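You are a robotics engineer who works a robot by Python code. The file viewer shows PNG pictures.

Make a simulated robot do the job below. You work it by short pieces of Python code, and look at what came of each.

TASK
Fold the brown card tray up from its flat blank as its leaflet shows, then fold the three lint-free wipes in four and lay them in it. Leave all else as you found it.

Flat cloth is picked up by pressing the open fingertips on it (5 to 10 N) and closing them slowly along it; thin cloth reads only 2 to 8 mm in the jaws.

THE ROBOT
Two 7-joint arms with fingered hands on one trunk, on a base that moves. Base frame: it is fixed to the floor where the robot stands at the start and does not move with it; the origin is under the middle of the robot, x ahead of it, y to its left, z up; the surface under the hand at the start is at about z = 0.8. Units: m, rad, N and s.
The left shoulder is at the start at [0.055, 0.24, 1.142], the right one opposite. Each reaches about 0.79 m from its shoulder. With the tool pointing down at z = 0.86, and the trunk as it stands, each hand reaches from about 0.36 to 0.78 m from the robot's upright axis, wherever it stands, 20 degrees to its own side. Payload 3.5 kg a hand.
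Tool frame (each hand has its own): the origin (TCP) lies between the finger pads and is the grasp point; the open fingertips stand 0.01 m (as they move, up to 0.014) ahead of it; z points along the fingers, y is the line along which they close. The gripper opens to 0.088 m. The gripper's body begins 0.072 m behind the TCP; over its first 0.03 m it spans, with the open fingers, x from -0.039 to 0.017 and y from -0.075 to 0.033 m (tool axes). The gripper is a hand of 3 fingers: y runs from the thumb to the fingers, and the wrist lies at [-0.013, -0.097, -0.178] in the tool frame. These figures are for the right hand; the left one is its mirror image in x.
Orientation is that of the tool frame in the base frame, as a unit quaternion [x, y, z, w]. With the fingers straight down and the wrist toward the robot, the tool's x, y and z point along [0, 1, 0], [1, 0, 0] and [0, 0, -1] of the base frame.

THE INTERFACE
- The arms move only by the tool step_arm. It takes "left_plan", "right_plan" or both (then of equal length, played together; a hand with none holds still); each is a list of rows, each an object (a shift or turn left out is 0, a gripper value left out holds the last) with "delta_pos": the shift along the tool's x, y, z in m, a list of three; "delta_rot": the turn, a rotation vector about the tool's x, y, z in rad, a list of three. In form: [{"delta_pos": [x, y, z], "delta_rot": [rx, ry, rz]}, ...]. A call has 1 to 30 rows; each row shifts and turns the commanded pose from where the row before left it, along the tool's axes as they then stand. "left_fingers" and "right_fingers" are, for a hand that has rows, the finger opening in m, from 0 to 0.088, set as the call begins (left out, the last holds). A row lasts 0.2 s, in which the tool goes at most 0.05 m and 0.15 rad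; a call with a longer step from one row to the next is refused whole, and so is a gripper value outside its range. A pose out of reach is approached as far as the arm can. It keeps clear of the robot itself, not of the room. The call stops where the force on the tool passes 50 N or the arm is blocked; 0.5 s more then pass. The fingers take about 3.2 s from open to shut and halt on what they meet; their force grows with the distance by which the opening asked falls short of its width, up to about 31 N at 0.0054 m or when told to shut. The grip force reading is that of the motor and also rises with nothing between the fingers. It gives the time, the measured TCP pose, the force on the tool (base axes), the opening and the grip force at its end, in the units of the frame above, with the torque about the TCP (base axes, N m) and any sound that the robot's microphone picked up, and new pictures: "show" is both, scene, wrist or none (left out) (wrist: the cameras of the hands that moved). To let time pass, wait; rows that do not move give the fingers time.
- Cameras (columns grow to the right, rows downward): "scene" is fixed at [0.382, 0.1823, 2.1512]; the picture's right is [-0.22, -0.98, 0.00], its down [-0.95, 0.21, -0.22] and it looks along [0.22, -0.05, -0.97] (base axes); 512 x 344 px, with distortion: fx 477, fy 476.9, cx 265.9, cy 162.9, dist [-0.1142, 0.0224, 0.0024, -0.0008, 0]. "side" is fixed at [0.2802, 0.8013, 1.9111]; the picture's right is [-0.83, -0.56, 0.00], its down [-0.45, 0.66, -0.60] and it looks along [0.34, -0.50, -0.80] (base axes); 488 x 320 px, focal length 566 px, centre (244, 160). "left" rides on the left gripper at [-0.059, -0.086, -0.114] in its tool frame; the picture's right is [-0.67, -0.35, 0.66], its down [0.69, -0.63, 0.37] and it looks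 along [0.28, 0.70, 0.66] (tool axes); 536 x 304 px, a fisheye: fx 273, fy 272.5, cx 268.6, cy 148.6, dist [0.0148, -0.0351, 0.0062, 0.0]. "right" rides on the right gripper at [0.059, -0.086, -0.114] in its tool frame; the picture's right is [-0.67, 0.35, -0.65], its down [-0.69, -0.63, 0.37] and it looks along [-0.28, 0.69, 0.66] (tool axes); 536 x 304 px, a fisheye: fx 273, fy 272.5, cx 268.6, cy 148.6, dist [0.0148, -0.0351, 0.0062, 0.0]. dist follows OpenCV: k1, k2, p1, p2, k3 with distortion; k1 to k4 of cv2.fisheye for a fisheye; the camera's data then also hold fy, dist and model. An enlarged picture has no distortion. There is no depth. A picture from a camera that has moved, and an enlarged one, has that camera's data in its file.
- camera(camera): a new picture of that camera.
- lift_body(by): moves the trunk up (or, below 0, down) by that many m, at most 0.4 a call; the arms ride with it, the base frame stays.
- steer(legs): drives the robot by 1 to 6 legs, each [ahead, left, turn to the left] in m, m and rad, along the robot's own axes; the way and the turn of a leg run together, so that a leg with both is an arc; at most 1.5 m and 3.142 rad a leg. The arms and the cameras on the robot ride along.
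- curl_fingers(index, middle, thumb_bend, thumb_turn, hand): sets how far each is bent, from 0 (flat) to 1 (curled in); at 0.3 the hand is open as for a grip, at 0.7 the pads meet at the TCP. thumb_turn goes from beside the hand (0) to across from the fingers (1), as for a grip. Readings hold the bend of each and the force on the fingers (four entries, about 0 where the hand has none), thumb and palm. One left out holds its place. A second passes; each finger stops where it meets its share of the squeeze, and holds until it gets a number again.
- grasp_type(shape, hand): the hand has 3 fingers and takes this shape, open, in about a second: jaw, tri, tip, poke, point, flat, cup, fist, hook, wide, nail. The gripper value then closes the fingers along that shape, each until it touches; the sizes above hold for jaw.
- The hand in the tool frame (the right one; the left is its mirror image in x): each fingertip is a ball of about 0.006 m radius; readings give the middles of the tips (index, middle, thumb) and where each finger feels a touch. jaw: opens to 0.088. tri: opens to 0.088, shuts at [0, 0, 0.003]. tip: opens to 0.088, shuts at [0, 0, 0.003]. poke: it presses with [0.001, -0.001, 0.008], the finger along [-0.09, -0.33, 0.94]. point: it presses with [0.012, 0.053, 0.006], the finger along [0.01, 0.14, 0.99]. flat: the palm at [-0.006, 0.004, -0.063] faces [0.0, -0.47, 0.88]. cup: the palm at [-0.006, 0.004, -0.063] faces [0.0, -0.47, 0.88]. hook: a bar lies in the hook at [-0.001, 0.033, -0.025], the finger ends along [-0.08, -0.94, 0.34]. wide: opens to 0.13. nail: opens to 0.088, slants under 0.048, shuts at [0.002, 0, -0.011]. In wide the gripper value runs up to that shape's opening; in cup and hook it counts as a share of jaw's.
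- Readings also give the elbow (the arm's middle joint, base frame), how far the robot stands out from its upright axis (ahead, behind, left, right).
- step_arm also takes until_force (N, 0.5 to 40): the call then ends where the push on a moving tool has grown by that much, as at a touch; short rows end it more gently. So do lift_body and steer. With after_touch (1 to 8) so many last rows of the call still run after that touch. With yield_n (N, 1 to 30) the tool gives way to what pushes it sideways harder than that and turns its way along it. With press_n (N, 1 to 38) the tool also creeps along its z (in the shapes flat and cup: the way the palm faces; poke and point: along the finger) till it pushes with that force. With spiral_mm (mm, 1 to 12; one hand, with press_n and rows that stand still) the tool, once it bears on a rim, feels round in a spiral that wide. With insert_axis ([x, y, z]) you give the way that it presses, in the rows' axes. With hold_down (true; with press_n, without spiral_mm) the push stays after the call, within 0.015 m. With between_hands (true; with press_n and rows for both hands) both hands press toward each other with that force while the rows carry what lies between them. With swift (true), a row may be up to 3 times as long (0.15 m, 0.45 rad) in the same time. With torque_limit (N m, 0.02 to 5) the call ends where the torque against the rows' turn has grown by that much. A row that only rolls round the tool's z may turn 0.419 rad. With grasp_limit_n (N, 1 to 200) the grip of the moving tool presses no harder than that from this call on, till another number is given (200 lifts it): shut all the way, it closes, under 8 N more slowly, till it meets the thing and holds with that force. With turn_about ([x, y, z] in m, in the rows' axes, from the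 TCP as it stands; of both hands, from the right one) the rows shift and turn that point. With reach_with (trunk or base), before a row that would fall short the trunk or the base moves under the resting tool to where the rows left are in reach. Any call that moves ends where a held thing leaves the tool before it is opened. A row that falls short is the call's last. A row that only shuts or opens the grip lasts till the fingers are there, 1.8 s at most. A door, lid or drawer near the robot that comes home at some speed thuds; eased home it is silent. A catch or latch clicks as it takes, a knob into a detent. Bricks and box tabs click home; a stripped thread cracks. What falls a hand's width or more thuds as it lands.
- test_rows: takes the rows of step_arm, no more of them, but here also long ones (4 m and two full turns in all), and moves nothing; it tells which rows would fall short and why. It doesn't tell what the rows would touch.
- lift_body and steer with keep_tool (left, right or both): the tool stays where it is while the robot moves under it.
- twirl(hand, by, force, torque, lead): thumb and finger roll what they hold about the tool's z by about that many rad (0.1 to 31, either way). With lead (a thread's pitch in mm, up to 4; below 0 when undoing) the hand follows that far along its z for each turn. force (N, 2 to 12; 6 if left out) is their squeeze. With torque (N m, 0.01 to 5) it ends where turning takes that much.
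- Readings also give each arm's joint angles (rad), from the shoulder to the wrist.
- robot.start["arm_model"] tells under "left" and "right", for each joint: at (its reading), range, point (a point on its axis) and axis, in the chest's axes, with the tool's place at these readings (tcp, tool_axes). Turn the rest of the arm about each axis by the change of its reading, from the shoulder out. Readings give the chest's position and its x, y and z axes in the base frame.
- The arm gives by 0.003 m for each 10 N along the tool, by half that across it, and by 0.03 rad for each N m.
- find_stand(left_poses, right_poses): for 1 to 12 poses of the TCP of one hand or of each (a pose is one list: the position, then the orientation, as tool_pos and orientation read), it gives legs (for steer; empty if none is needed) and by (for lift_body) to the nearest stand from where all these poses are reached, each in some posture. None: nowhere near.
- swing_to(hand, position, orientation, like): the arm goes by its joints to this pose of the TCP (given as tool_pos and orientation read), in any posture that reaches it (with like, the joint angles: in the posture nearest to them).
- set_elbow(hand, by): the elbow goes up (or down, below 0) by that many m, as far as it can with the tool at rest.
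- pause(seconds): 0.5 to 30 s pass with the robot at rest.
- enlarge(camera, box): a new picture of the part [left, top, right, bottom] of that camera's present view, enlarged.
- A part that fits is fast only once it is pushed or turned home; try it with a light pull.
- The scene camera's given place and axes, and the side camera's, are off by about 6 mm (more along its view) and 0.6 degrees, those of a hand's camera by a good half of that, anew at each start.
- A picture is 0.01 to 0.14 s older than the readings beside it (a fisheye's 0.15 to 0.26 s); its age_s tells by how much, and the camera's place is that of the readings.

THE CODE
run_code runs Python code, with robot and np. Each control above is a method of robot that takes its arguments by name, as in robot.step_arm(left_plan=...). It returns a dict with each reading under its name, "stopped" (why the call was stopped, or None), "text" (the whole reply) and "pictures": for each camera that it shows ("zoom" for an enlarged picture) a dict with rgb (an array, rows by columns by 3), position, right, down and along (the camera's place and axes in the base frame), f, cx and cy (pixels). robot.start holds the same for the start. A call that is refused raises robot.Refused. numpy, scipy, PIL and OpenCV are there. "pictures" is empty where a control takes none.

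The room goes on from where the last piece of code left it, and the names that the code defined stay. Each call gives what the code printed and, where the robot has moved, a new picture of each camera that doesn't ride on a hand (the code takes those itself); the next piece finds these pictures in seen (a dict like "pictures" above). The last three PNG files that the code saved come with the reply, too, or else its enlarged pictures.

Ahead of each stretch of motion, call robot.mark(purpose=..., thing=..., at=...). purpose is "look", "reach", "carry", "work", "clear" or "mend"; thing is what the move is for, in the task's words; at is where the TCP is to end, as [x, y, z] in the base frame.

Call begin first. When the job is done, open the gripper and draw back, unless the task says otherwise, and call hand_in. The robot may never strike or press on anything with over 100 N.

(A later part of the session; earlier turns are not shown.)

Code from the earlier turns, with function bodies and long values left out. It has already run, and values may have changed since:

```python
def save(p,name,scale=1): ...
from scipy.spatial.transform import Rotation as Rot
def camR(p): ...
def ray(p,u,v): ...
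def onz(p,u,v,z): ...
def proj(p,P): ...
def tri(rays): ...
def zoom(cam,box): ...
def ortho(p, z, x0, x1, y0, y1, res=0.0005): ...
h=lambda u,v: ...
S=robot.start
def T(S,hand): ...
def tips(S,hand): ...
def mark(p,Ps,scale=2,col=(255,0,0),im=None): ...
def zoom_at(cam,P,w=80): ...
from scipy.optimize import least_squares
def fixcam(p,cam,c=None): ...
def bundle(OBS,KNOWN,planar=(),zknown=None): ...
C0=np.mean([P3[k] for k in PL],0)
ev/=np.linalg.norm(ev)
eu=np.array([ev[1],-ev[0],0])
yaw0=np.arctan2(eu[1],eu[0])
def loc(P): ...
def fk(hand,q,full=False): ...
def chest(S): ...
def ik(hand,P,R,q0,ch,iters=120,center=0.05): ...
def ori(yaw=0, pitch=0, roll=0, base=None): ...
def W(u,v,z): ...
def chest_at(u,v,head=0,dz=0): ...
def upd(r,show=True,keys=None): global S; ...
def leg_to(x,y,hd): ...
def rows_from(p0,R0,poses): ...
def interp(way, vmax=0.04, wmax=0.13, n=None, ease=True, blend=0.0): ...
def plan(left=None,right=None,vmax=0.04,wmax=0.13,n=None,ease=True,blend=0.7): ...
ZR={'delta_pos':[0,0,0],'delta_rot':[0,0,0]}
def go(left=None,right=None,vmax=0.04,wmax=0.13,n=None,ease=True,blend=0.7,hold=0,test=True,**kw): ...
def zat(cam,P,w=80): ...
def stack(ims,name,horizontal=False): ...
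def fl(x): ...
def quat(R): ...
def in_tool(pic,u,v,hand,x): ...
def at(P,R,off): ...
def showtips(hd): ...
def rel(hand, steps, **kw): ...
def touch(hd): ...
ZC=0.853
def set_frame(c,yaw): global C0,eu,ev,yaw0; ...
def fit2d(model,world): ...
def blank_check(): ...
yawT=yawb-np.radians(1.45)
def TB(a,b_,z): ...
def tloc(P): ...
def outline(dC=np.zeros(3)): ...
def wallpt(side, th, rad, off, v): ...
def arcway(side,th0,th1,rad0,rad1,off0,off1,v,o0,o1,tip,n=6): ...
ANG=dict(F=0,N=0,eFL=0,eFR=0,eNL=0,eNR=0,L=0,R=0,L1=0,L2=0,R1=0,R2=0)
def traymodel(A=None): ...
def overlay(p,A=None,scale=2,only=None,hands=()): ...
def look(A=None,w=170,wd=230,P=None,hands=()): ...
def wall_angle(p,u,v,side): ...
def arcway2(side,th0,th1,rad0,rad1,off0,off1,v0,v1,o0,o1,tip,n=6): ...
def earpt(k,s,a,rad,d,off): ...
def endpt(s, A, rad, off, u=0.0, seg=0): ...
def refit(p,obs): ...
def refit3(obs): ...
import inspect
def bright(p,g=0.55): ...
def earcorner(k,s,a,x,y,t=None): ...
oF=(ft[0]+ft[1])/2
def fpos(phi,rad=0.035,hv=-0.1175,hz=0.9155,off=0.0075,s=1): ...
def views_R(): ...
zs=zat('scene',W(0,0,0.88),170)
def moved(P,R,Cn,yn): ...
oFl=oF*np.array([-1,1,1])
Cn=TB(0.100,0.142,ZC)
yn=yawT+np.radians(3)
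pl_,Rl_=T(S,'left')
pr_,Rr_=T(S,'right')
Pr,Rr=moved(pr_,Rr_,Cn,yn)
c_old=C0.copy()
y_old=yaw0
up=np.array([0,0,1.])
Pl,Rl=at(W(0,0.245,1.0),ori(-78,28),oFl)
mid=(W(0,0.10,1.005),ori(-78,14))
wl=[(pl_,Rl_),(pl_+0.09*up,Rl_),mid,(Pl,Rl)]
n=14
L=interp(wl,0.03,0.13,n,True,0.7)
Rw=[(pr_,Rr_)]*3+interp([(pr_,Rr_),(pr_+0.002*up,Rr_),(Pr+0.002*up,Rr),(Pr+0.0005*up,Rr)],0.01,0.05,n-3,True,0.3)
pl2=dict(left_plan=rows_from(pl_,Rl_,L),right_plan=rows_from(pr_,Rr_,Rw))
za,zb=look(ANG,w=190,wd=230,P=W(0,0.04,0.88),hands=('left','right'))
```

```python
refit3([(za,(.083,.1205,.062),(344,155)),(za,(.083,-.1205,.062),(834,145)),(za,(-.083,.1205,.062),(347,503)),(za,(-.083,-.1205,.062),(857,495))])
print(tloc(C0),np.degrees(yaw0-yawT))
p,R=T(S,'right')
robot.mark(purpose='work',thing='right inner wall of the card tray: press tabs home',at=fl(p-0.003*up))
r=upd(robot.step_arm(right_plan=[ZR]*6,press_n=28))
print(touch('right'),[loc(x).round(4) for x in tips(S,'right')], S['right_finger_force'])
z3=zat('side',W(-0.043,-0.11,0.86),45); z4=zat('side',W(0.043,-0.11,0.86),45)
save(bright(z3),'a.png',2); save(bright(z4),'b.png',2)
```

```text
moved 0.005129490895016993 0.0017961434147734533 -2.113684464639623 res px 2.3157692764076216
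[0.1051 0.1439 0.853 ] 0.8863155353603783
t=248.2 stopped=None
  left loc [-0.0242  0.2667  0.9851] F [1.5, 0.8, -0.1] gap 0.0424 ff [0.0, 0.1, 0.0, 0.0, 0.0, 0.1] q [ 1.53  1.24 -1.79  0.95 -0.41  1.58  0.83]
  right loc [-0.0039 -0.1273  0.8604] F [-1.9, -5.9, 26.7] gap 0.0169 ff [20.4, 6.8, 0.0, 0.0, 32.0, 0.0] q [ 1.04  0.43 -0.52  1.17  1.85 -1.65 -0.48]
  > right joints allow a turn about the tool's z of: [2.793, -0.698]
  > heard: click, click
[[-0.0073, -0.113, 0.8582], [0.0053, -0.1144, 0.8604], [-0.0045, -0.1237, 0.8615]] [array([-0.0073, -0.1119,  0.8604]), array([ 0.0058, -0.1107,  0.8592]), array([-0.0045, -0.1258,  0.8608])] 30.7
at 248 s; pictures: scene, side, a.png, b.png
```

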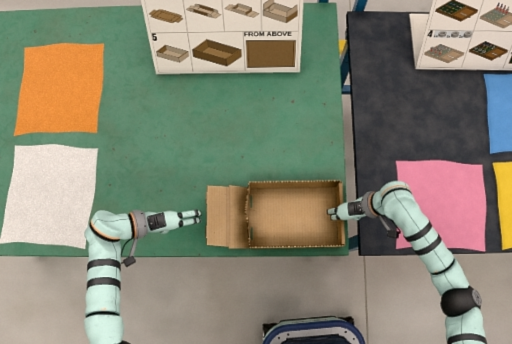

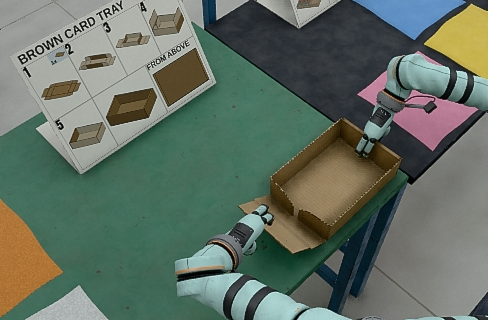

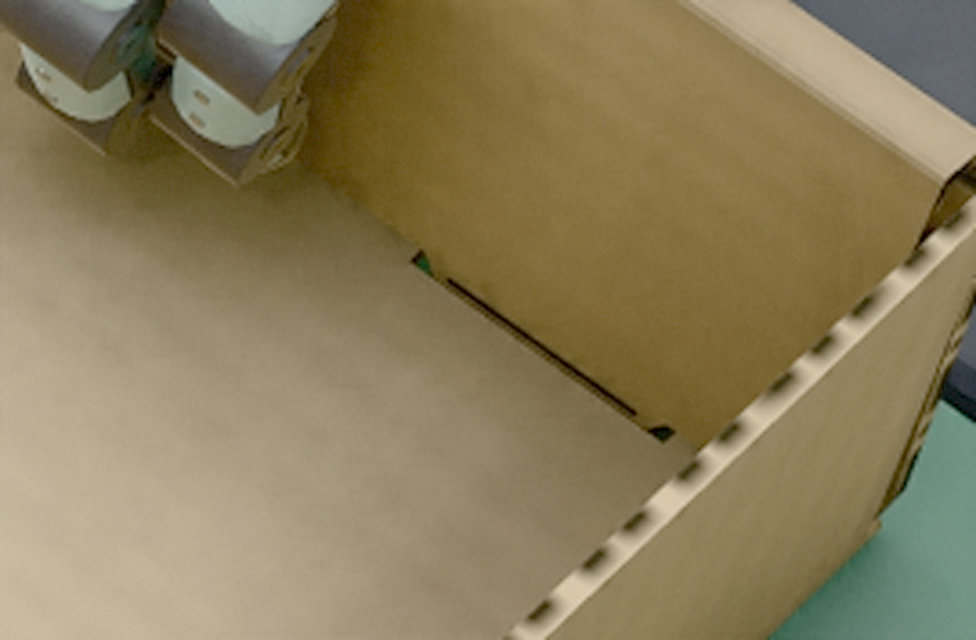

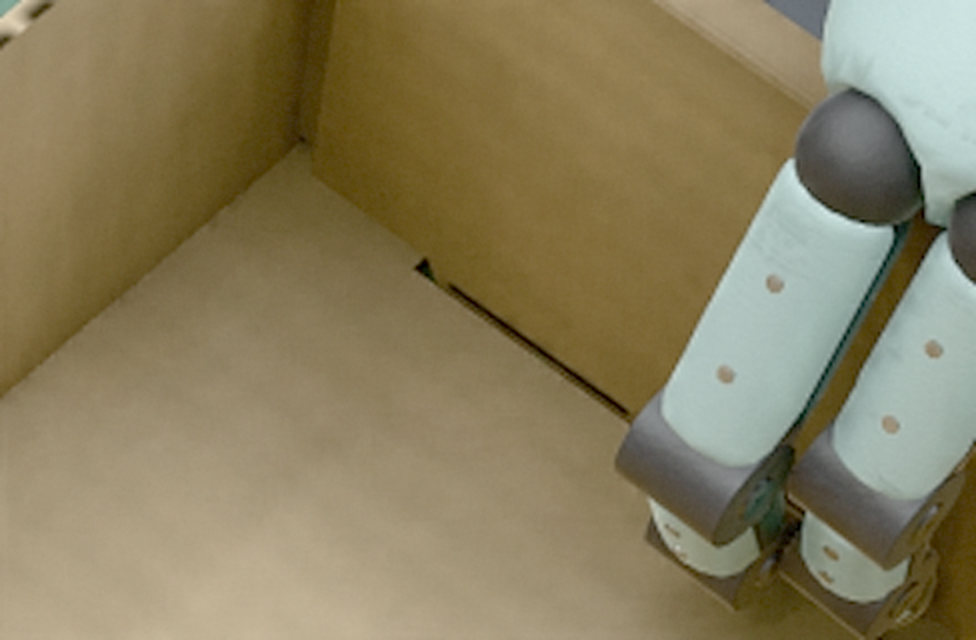

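```python
p,R=T(S,'right')
Ph=W(0,-0.04,0.868)
robot.mark(purpose='reach',thing='floor of the card tray, to hold it down',at=fl(Ph))
rel('right',[(0,0.001,0.006),(0,0.001,0.003),(0,0,0.001)],right_fingers=0.030)
p,R=T(S,'right'); print([loc(x).round(4) for x in tips(S,'right')])
go(right=[(W(-0.003,-0.121,0.94),ori(90,2)),(W(0,-0.085,0.955),ori(84,1)),(W(0,-0.045,0.935),ori(80,0))],vmax=0.03)
go(right=[(Ph,ori(78,0))],vmax=0.025,right_fingers=0.014)
r=upd(robot.step_arm(right_plan=[ZR]*4,press_n=14,hold_down=True))
za,zb=look(ANG,w=190,wd=230,P=W(0,0.04,0.88),hands=('left','right'))
```

```text
t=249.2 stopped=None
  left loc [-0.0224  0.2676  0.9848] F [1.2, 0.9, 0.0] gap 0.0424 ff [0.0, 0.0, 0.1, 0.1, 0.1, 0.0] q [ 1.54  1.25 -1.79  0.97 -0.41  1.57  0.84]
  right loc [-0.003  -0.1239  0.8607] F [-0.3, -1.9, 4.9] gap 0.0298 ff [6.1, 0.1, 0.0, 0.1, 0.0, 0.1] q [ 1.04  0.44 -0.53  1.19  1.84 -1.65 -0.46]
  > right joints allow a turn about the tool's z of: [2.793, -0.698]
[array([-0.0062, -0.1018,  0.8601]), array([ 0.0055, -0.1008,  0.8593]), array([-0.0024, -0.1369,  0.8593])]
t=251.3 stopped=None
  left loc [-0.0221  0.2677  0.9846] F [1.0, 0.5, 0.1] gap 0.0424 ff [0.0, 0.1, 0.1, 0.0, 0.1, 0.1] q [ 1.54  1.25 -1.79  0.97 -0.41  1.57  0.84]
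  right loc [-0.0004 -0.045   0.9323] F [-0.8, -0.4, -0.6] gap 0.0311 ff [0.0, 0.0, 0.1, 0.0, 0.0, 0.0] q [ 1.24  0.36 -0.63  1.22  1.72 -1.59 -0.05]
  > right joints allow a turn about the tool's z of: [2.443, -0.698]
t=252.5 stopped=None
  left loc [-0.0221  0.268   0.9843] F [1.0, 0.5, 0.0] gap 0.0424 ff [0.0, 0.1, 0.0, 0.0, 0.0, 0.0] q [ 1.54  1.25 -1.79  0.97 -0.41  1.57  0.84]
  right loc [ 0.0006 -0.0402  0.8674] F [0.9, -1.1, 0.2] gap 0.0157 ff [0.0, 0.0, 0.0, 0.0, 0.1, 0.0] q [ 1.14  0.31 -0.66  1.16  1.58 -1.45 -0.14]
  > right joints allow a turn about the tool's z of: [2.443, -0.698]
t=253.8 stopped=None
  left loc [-0.023   0.2674  0.9844] F [0.5, 0.9, 0.3] gap 0.0424 ff [0.0, 0.1, 0.0, 0.0, 0.0, 0.1] q [ 1.54  1.25 -1.79  0.96 -0.41  1.58  0.84]
  right loc [-0.0003 -0.0395  0.8624] F [-0.3, -3.2, 13.7] gap 0.0154 ff [1.8, 1.8, 0.0, 0.0, 11.0, 0.1] q [ 1.14  0.3  -0.66  1.14  1.57 -1.44 -0.16]
  > right joints allow a turn about the tool's z of: [2.443, -0.524]
at 254 s; pictures: scene, side, a.png, b.png
```

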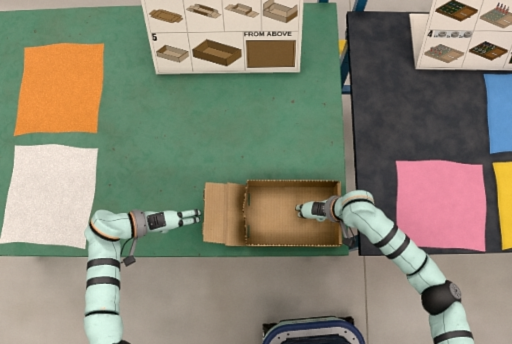

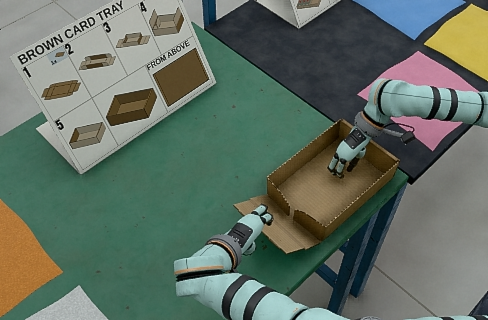

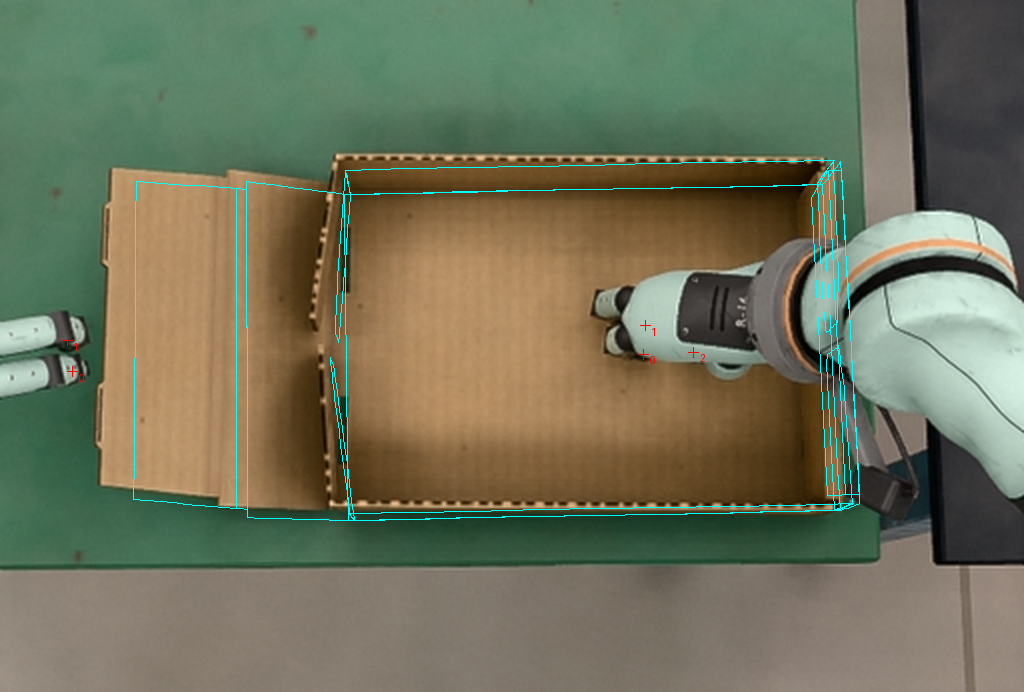

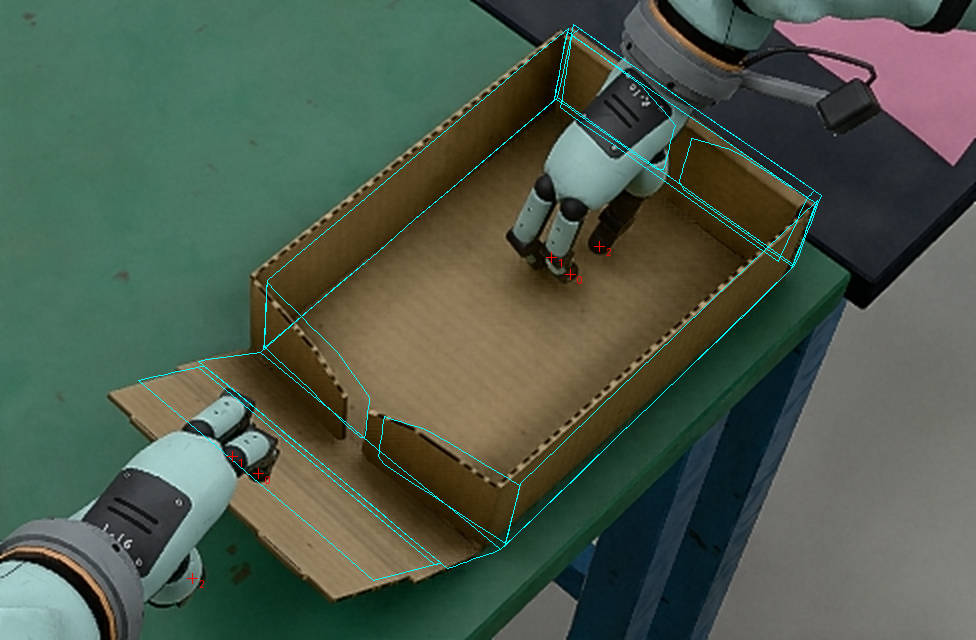

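```python
refit3([(za,(.083,.1205,.062),(335,157)),(za,(.083,-.1205,.062),(825,160)),(za,(-.083,.1205,.062),(331,505)),(za,(-.083,-.1205,.062),(841,509))])
def fitflap(obs,x0):
    s=least_squares(lambda x: np.concatenate([proj(p,endpt('L',x,rad,off,u,seg))[0]-h(*px) for p,(rad,off,u,seg),px in obs]+[[0.2*(x[1]-x[2])]]),x0); print(s.x,np.abs(s.fun).max()); return s.x
x=fitflap([(za,(.0605,-.0015,.0757,2),(113,168)),(za,(.0605,-.0015,-.0757,2),(101,485)),(zb,(.0605,0,.0757,2),(108,396)),(zb,(.0605,0,-.0757,2),(335,600)),(za,(.0635,-.0015,.083,0),(228,170)),(za,(.0635,-.0015,-.083,0),(219,505))],[42,0,0])
ANG.update(L=x[0],L1=x[1],L2=x[2])
for k,px in (('F',(312,328)),('N',(321,347))):
    s=least_squares(lambda a: proj(za,earcorner(k,'L',a[0],.0776,.0445))[0]-h(*px),[85.]); print(k,s.x,s.fun); ANG['e'+k+'L']=s.x[0]
overlay(za,ANG).save('a.png'); overlay(zb,ANG).save('b.png')
print(loc(endpt('L',x,.0605,0,0,2)), [loc(t).round(4) for t in tips(S,'left')], S['left_fingertips'])
```

```text
moved 0.002486902729580884 0.0060690544858209875 -1.3187406826977341 res px 2.3581395854634764
[32.1884  4.0616  3.744 ] 1.8438119904532186
F [81.3949] [ 0.6744 -4.3799]
N [84.2383] [-0.0665 -0.6814]
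[0.     0.2288 0.9281] [array([-0.0295,  0.2353,  0.9938]), array([-0.0156,  0.2382,  0.9947]), array([-0.0375,  0.2831,  0.9692])] [[-0.0047, 0.0266, 0.0033], [0.0095, 0.0278, 0.0029], [0.0003, -0.0275, 0.0027]]
at 254 s; pictures: a.png, b.png
```

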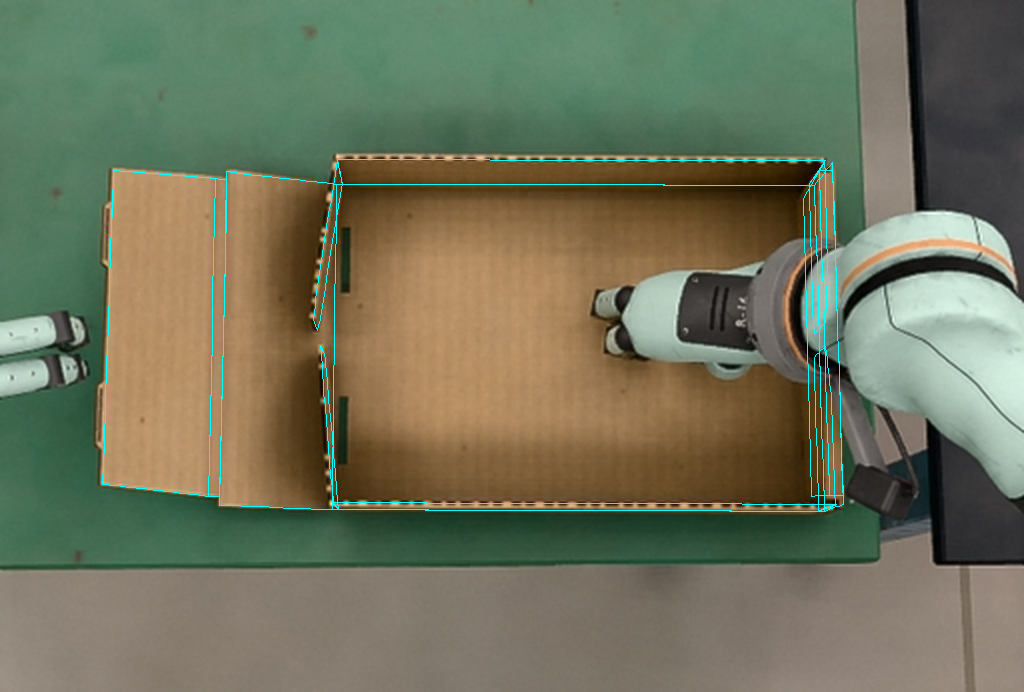

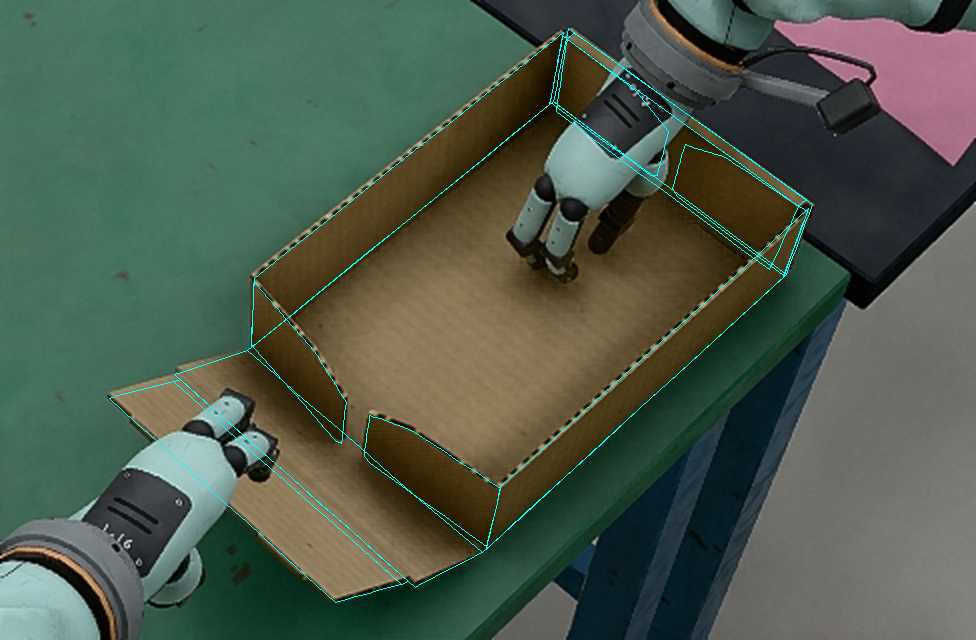

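```python
ft=np.array(S['left_fingertips']); oFl=(ft[0]+ft[1])/2; oTl=ft[2]
def lw(A,rad,yw,pt,off=0.0075): return at(endpt('L',A,rad,off,0.0,2),ori(yw,pt),oFl)
wp=[at(W(0,0.249,0.945),ori(-72,28),oFl),at(W(0,0.245,0.914),ori(-72,28),oFl),
    lw((38,5,5),0.050,-76,28),lw((52,8,8),0.048,-80,28),lw((66,9,9),0.046,-84,28),lw((80,10,10),0.045,-87,28),lw((88,13,13),0.043,-89,26),
    lw((89.5,23,23),0.040,-90,22),lw((89.5,33,33),0.037,-90,16),lw((89.5,43,43),0.034,-90,10)]
q=np.array(S['left_joint angles'])
for P,R in wp:
    q,e,m,el=ik('left',P,R,q,chest(S)); print(loc(P+R@oFl).round(4),'thumb',loc(P+R@oTl).round(4),q.round(2),round(e,4))
pl2=plan(left=wp,vmax=0.014,wmax=0.1,blend=0.5); print(len(pl2['left_plan']),robot.test_rows(**pl2)['text'])
```

```text
[-0.     0.249  0.945] thumb [-0.017   0.2945  0.9197] [ 1.31  1.06 -1.47  0.64 -0.64  1.69  0.81] 0.0
[-0.     0.245  0.914] thumb [-0.017   0.2905  0.8887] [ 1.23  0.99 -1.34  0.57 -0.76  1.71  0.79] 0.0
[-0.      0.2173  0.9272] thumb [-0.0138  0.2639  0.9018] [ 1.24  0.99 -1.27  0.65 -0.83  1.7   0.83] 0.0
[-0.      0.1908  0.9489] thumb [-0.0105  0.2382  0.9235] [ 1.28  0.99 -1.24  0.71 -0.89  1.71  0.88] 0.0
[0.     0.1633 0.9608] thumb [-0.0072  0.2113  0.9354] [ 1.31  0.96 -1.23  0.73 -0.93  1.74  0.89] 0.0
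[0.     0.1341 0.9662] thumb [-0.0046  0.1824  0.9408] [ 1.34  0.93 -1.23  0.77 -0.94  1.72  0.92] 0.0
[-0.      0.1138  0.9637] thumb [-0.003   0.1631  0.9401] [ 1.36  0.91 -1.25  0.8  -0.96  1.69  0.95] 0.0
[-0.      0.0983  0.9544] thumb [-0.0021  0.1492  0.9343] [ 1.38  0.89 -1.26  0.85 -1.    1.63  1.02] 0.0
[0.     0.09   0.9426] thumb [-0.0021  0.1427  0.928 ] [ 1.4   0.89 -1.28  0.92 -1.07  1.55  1.12] 0.0
[-0.      0.0864  0.9299] thumb [-0.0021  0.1403  0.9208] [ 1.42  0.89 -1.31  0.97 -1.15  1.49  1.21] 0.0
21 every row is in reach
left fingertips at the last pose, as now bent (base frame): [[0.531, 0.177, 0.931], [0.544, 0.174, 0.931], [0.547, 0.228, 0.921]]
at 254 s; pictures: scene, side
```

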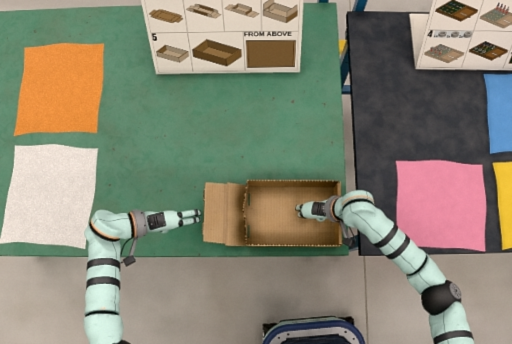

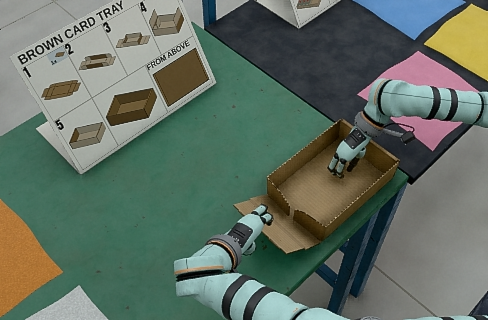

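```python
robot.mark(purpose='work',thing='left end wall of the card tray',at=fl(wp[-1][0]))
go(left=wp,vmax=0.013,wmax=0.1,blend=0.5)
print(touch('left'),[loc(x).round(4) for x in tips(S,'left')])
A=dict(ANG,L=90,L1=43,L2=43,eFL=90,eNL=90)
zr=fixcam(zoom('right',[156,0,426,153]),'right')
overlay(bright(zr),A).save('a.png')
overlay(zat('scene',W(0,0.06,0.88),140),A).save('b.png'); overlay(zat('side',W(0,0.08,0.88),170),A).save('c.png')
```

```text
t=258.9 stopped=None
  left loc [-0.0028  0.1131  0.9304] F [-0.3, 1.8, 3.5] gap 0.042 ff [3.2, 0.1, 0.1, 0.0, 0.0, 0.0] q [ 1.69  0.9  -1.9   1.   -0.56  1.34  1.04]
  right loc [-0.0019 -0.0433  0.8633] F [2.3, 0.4, 15.4] gap 0.0154 ff [4.9, 0.8, 0.0, 0.1, 10.7, 0.0] q [ 1.14  0.3  -0.66  1.14  1.57 -1.43 -0.16]
  > left joints allow a turn about the tool's z of: [0.524, -1.222]
[[-0.0106, 0.0824, 0.9265], None, None] [array([-0.008 ,  0.0861,  0.9318]), array([0.0068, 0.0852, 0.9326]), array([-0.0025,  0.1396,  0.9227])]
at 259 s; pictures: scene, side, a.png, b.png, c.png
```

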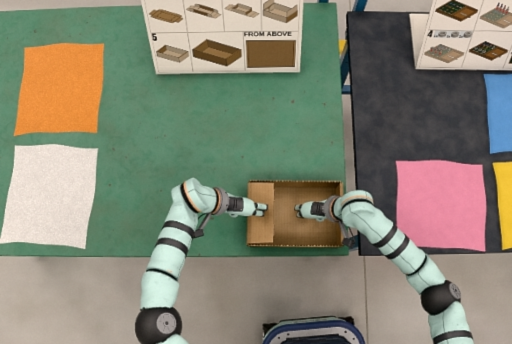

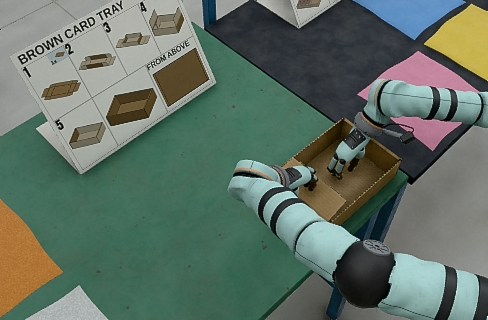

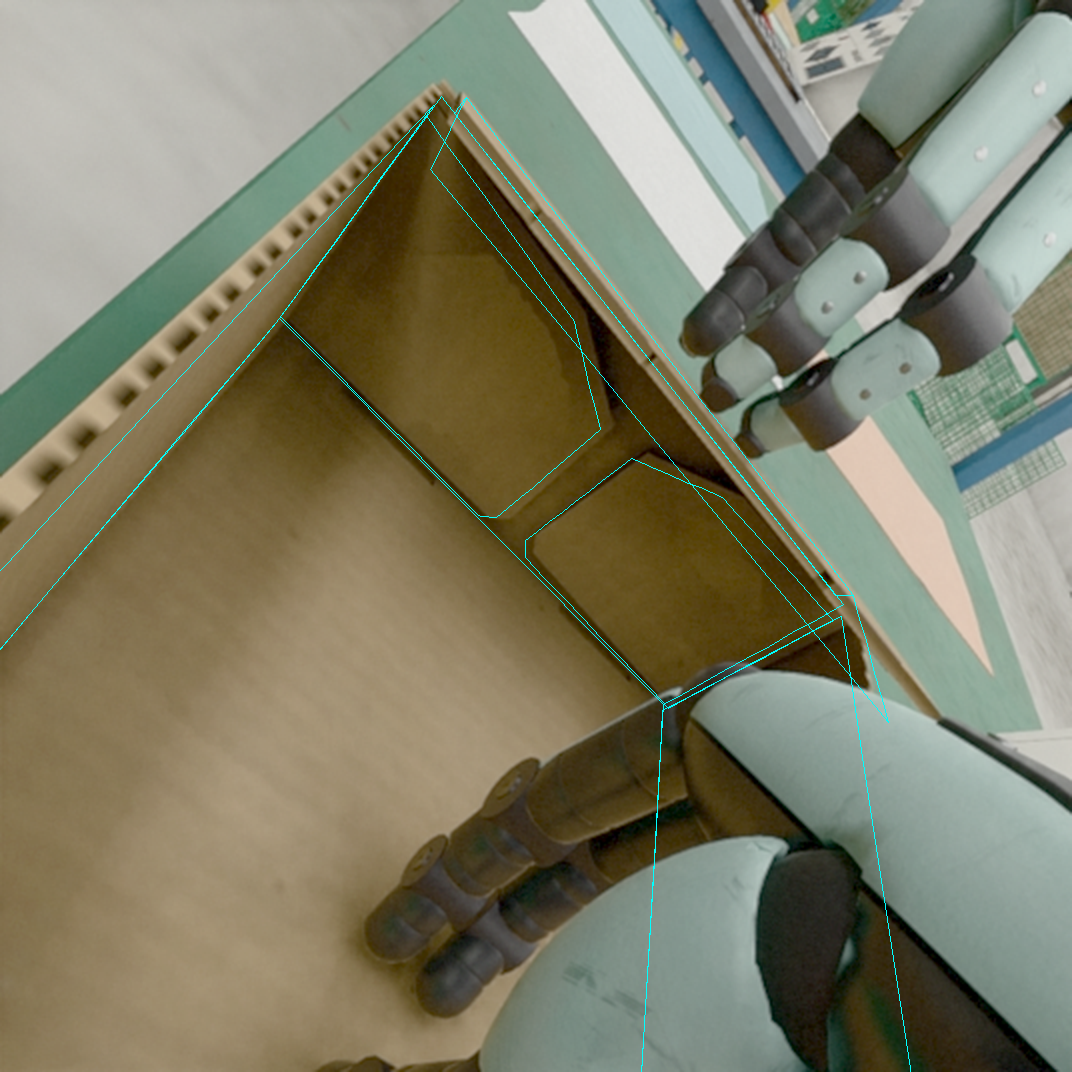

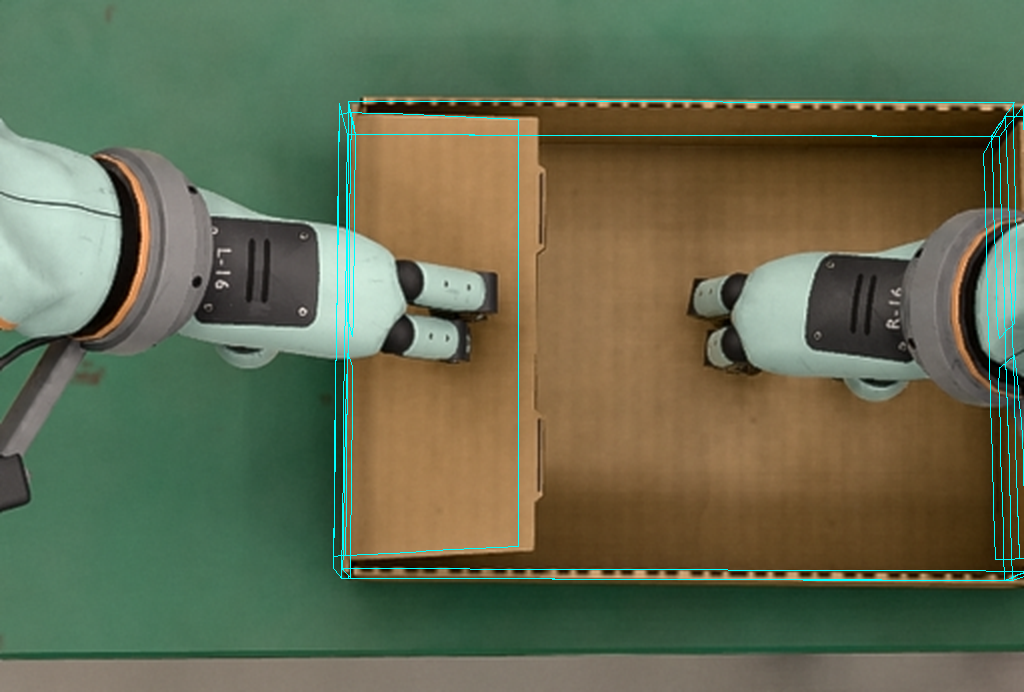

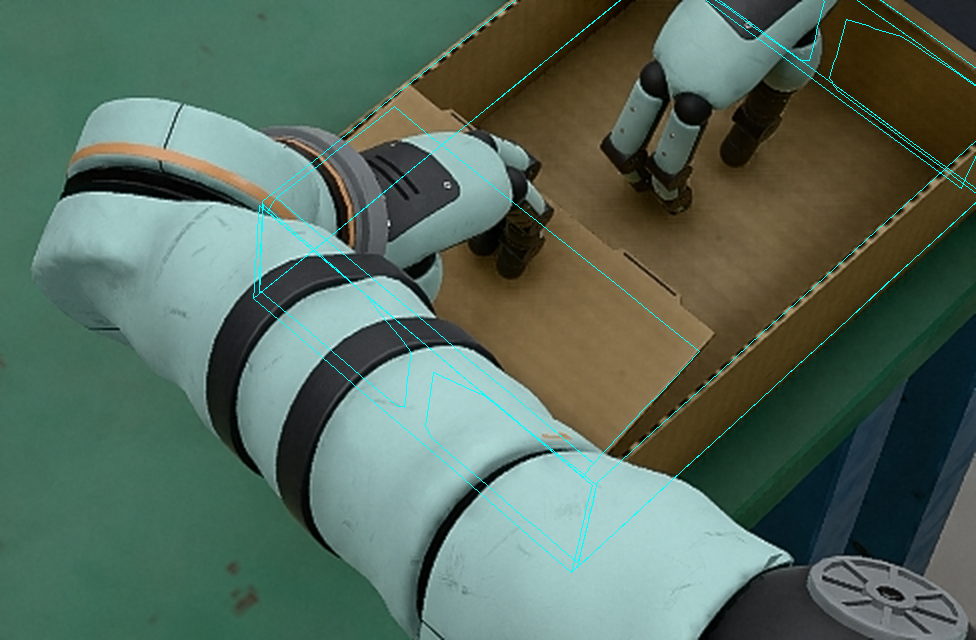

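```python
zs=zat('scene',W(0,0.06,0.88),140)
c_=C0-0.0042*ev-0.0008*eu; set_frame(c_,yaw0)
overlay(zs,A).save('b.png')
wp=[at(fpos(0,0.033,s=-1),ori(-90,9),oFl),at(fpos(22,0.034,s=-1),ori(-90,6),oFl),at(fpos(42,0.037,s=-1),ori(-90,4),oFl),at(W(0,0.088,0.880),ori(-90,2),oFl),at(W(0,0.090,0.8645),ori(-90,2),oFl)]
for P,R in wp: print(loc(P).round(4),'fing',loc(P+R@oFl).round(4),'thumb',loc(P+R@oTl).round(4))
robot.mark(purpose='work',thing='left inner wall of the card tray',at=fl(wp[-1][0]))
go(left=wp,vmax=0.005,until_force=16)
print(touch('left'),[loc(x).round(4) for x in tips(S,'left')])
zr=fixcam(zoom('right',[156,0,426,153]),'right'); A=dict(ANG,L=90,L1=80,L2=78,eFL=90,eNL=90)
overlay(bright(zr),A).save('a.png'); overlay(zat('scene',W(0,0.06,0.88),140),A).save('c.png')
```

```text
[-0.0024  0.1119  0.9218] fing [-0.      0.0845  0.923 ] thumb [-0.0021  0.1386  0.9148]
[-0.0024  0.1105  0.91  ] fing [0.     0.0832 0.9097] thumb [-0.0021  0.1376  0.9044]
[-0.0024  0.1123  0.8975] fing [0.     0.085  0.8963] thumb [-0.0021  0.1396  0.8929]
[-0.0024  0.1153  0.8821] fing [0.    0.088 0.88 ] thumb [-0.0021  0.1427  0.8785]
[-0.0024  0.1173  0.8666] fing [0.     0.09   0.8645] thumb [-0.0021  0.1447  0.863 ]
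t=262.4 stopped=None
  left loc [-0.002   0.1162  0.8674] F [-1.2, -1.9, 2.1] gap 0.0418 ff [1.1, 1.2, 0.1, 0.0, 0.0, 0.0] q [ 1.64  0.81 -1.96  0.97 -0.62  1.21  1.1 ]
  right loc [-0.0016 -0.0424  0.8632] F [-1.5, -2.4, 14.6] gap 0.0118 ff [0.1, 0.0, 0.0, 0.0, 15.6, 0.0] q [ 1.14  0.3  -0.66  1.14  1.57 -1.44 -0.16]
  > left joints allow a turn about the tool's z of: [0.524, -1.222]
[[-0.0068, 0.0939, 0.863], [0.0078, 0.0938, 0.863], None] [array([-0.0071,  0.0897,  0.8655]), array([0.0075, 0.09  , 0.8651]), array([-0.0016,  0.1436,  0.8638])]
at 262 s; pictures: scene, side, b.png, a.png, c.png
```

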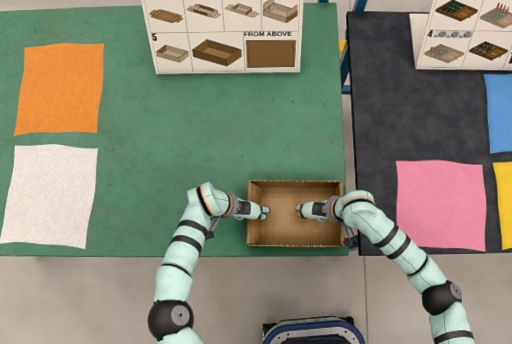

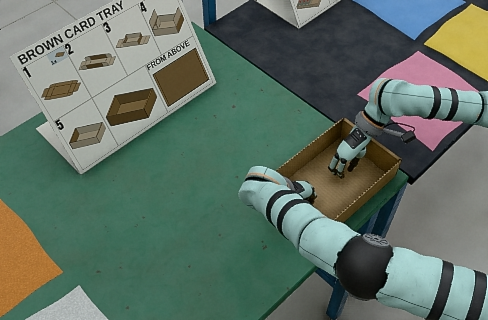

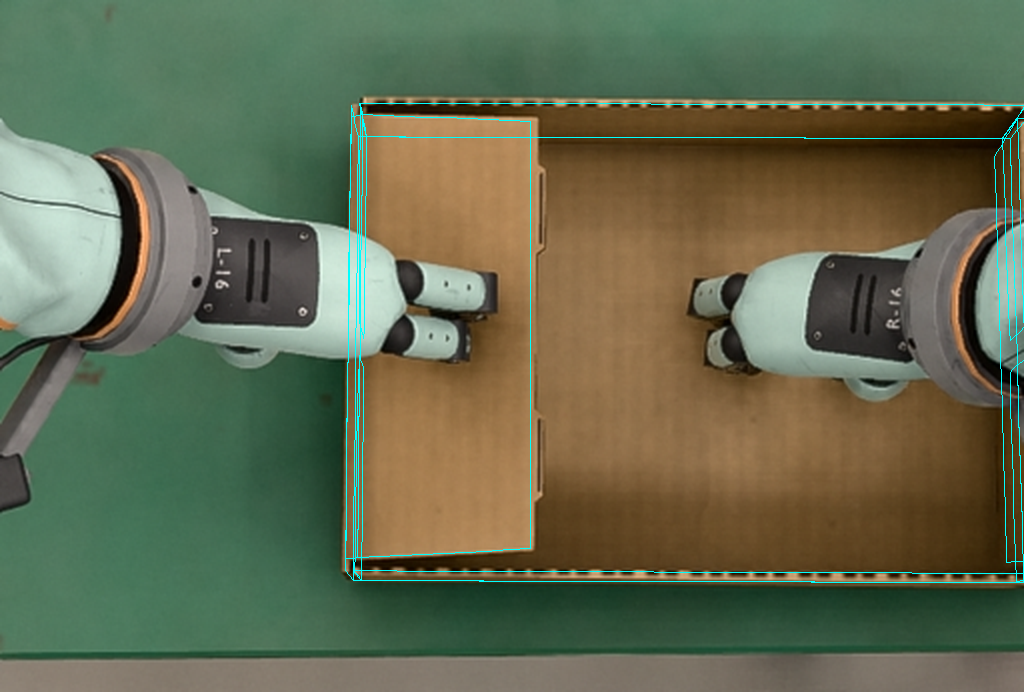

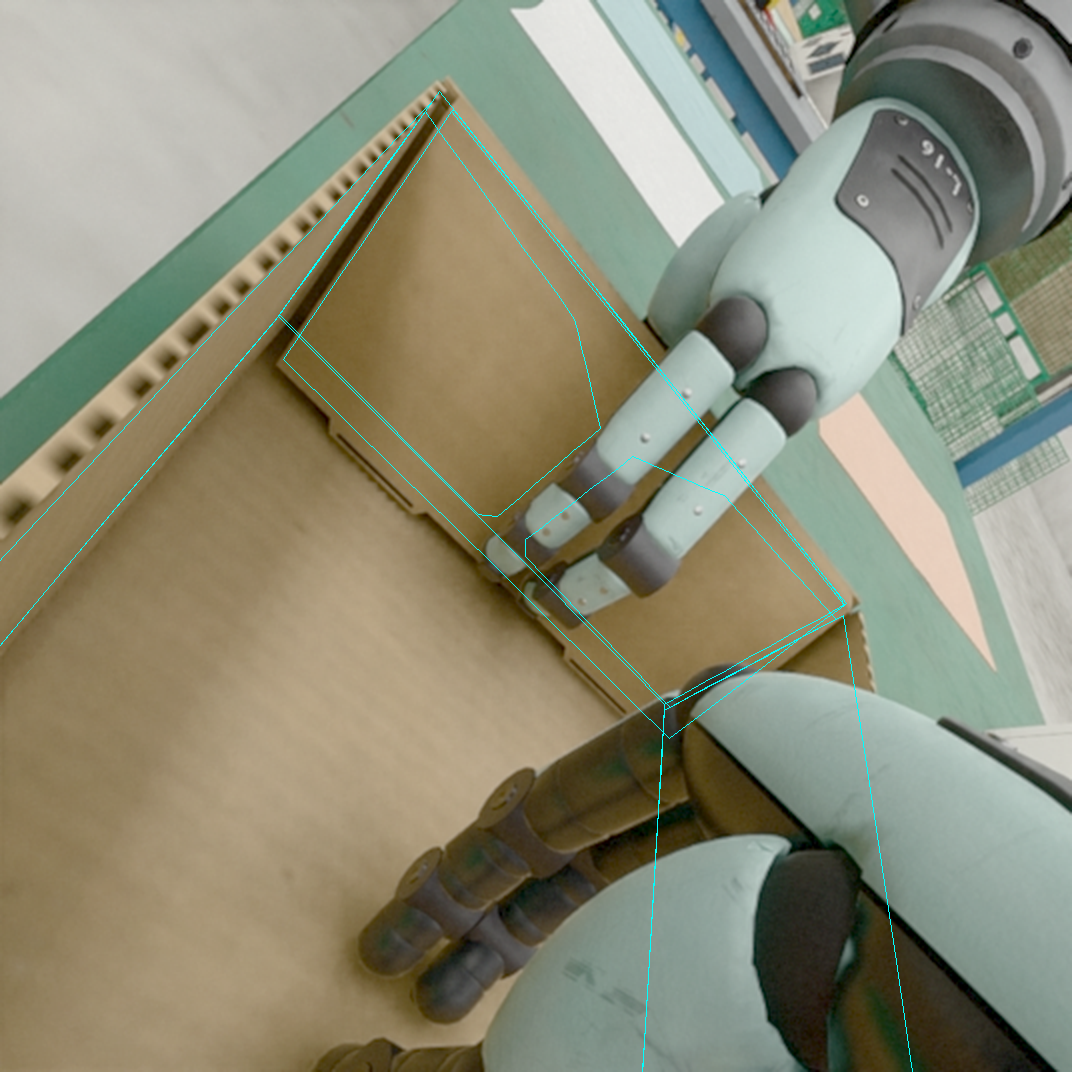

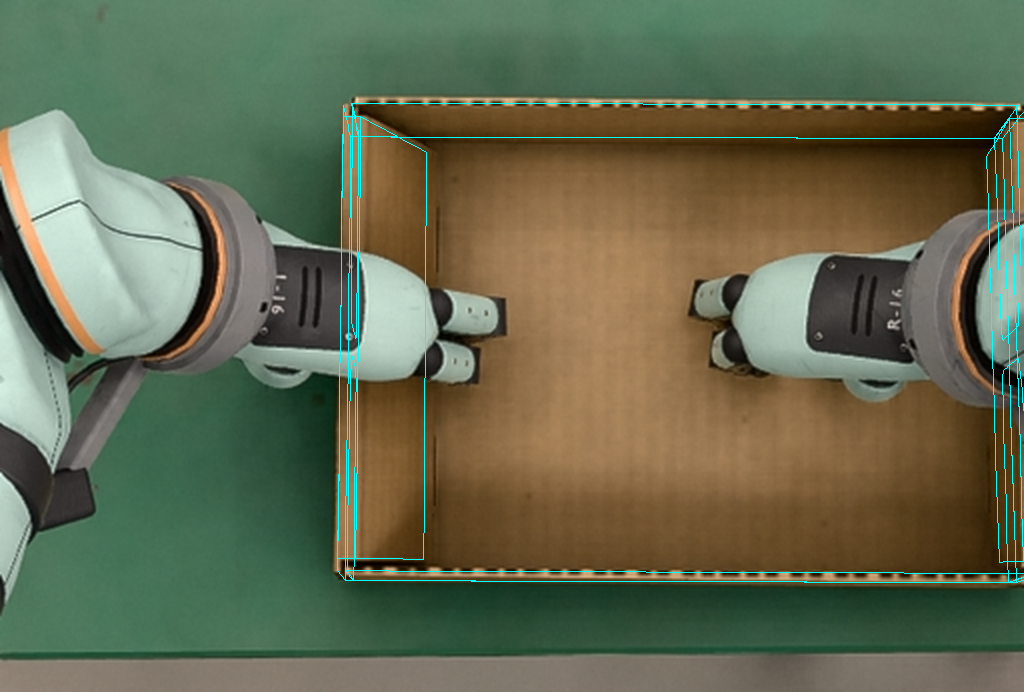

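```python
r=rel('left',[(0,0,0)]*12,left_fingers=0,grasp_limit_n=200)
print(touch('left'),[loc(x).round(4) for x in tips(S,'left')], S['left_finger_force'])
z2=fixcam(zoom('right',[211,0,271,60]),'right'); save(bright(z2),'a.png',2)
overlay(zat('scene',W(0,0.0,0.88),170),dict(ANG,L=90,L1=90,L2=90,eFL=90,eNL=90)).save('b.png')
```

```text
t=266.7 stopped=None
  left loc [-0.0016  0.1202  0.8646] F [1.7, 5.2, -0.3] gap 0.0144 ff [13.1, 5.5, 0.0, 0.0, 24.2, 0.0] q [ 1.64  0.82 -1.96  0.98 -0.62  1.2   1.1 ]
  right loc [-0.0004 -0.0412  0.8622] F [1.3, -4.0, 12.8] gap 0.014 ff [4.3, 2.7, 0.1, 0.1, 6.9, 0.0] q [ 1.13  0.3  -0.66  1.15  1.57 -1.43 -0.16]
  > left joints allow a turn about the tool's z of: [0.524, -1.222]
[[-0.0072, 0.11, 0.8635], [0.0067, 0.1107, 0.8645], [-0.0029, 0.1198, 0.8646]] [array([-0.0061,  0.1081,  0.8631]), array([0.0065, 0.1067, 0.8655]), array([-0.0026,  0.123 ,  0.8642])] 31.1
at 267 s; pictures: scene, side, a.png, b.png
```

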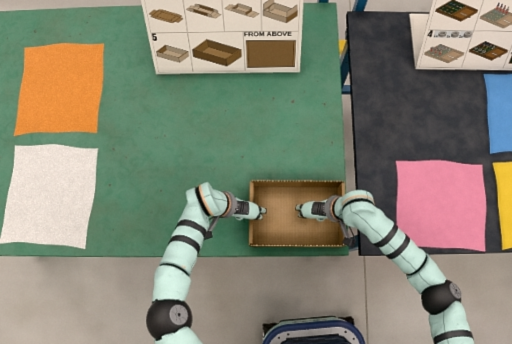

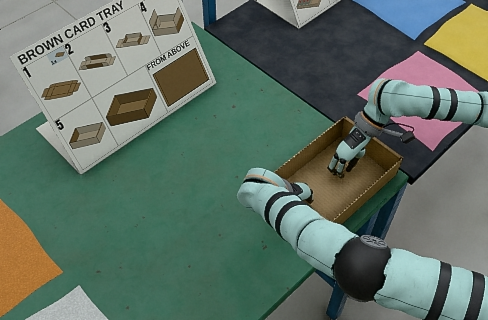

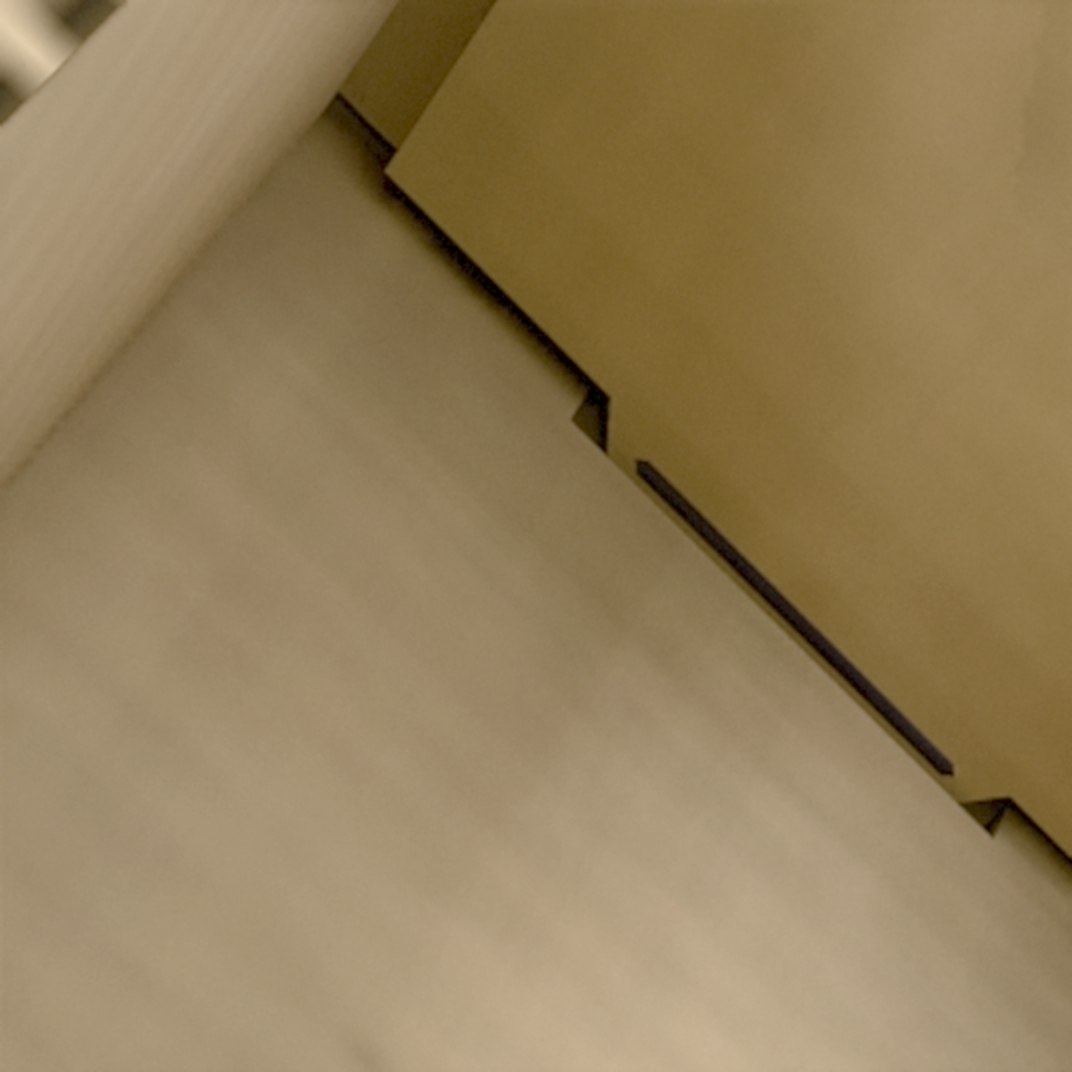

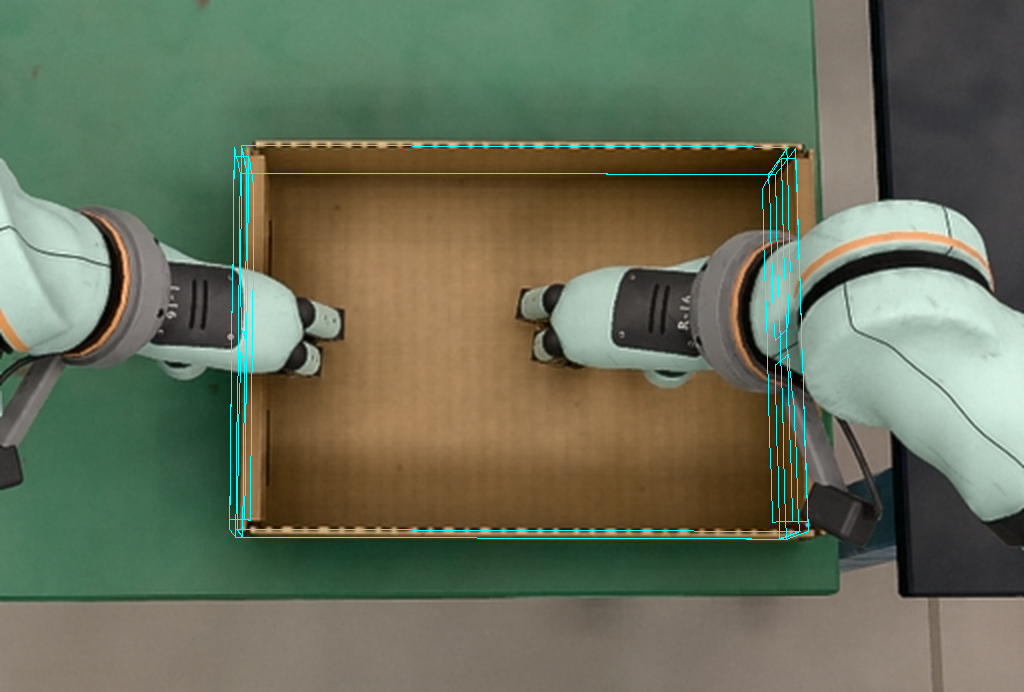

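```python
p,R=T(S,'left')
robot.mark(purpose='work',thing='left inner wall of the card tray: press tabs home',at=fl(p-0.003*up))
r=upd(robot.step_arm(left_plan=[ZR]*6,press_n=28))
print(touch('left'),[loc(x).round(4) for x in tips(S,'left')], S['left_finger_force'])
z2=fixcam(zoom('right',[211,0,271,60]),'right'); save(bright(z2),'a.png',2)
zs=zat('scene',W(0,0.0,0.88),170); save(zs,'b.png',2)
pl=fixcam(robot.camera(camera='left')['pictures']['left'],'left'); save(pl,'c.png',2)
```

```text
t=268.4 stopped=None
  left loc [-0.0014  0.12    0.8608] F [2.1, 8.9, 27.0] gap 0.014 ff [18.9, 5.8, 0.0, 0.1, 31.6, 0.0] q [ 1.62  0.8  -1.95  0.94 -0.62  1.22  1.08]
  right loc [-0.0016 -0.0406  0.8627] F [4.6, -1.0, 13.6] gap 0.0154 ff [7.1, 0.8, 0.0, 0.1, 7.0, 0.0] q [ 1.14  0.3  -0.65  1.13  1.57 -1.43 -0.17]
  > left joints allow a turn about the tool's z of: [0.349, -1.222]
  > heard: click, click
[[-0.0076, 0.1094, 0.8591], [0.0066, 0.1107, 0.8601], [-0.0023, 0.12, 0.8601]] [array([-0.007 ,  0.1078,  0.8594]), array([0.0071, 0.1069, 0.8598]), array([-0.0024,  0.1227,  0.8604])] 30.8
at 268 s; pictures: scene, side, a.png, b.png, c.png
```

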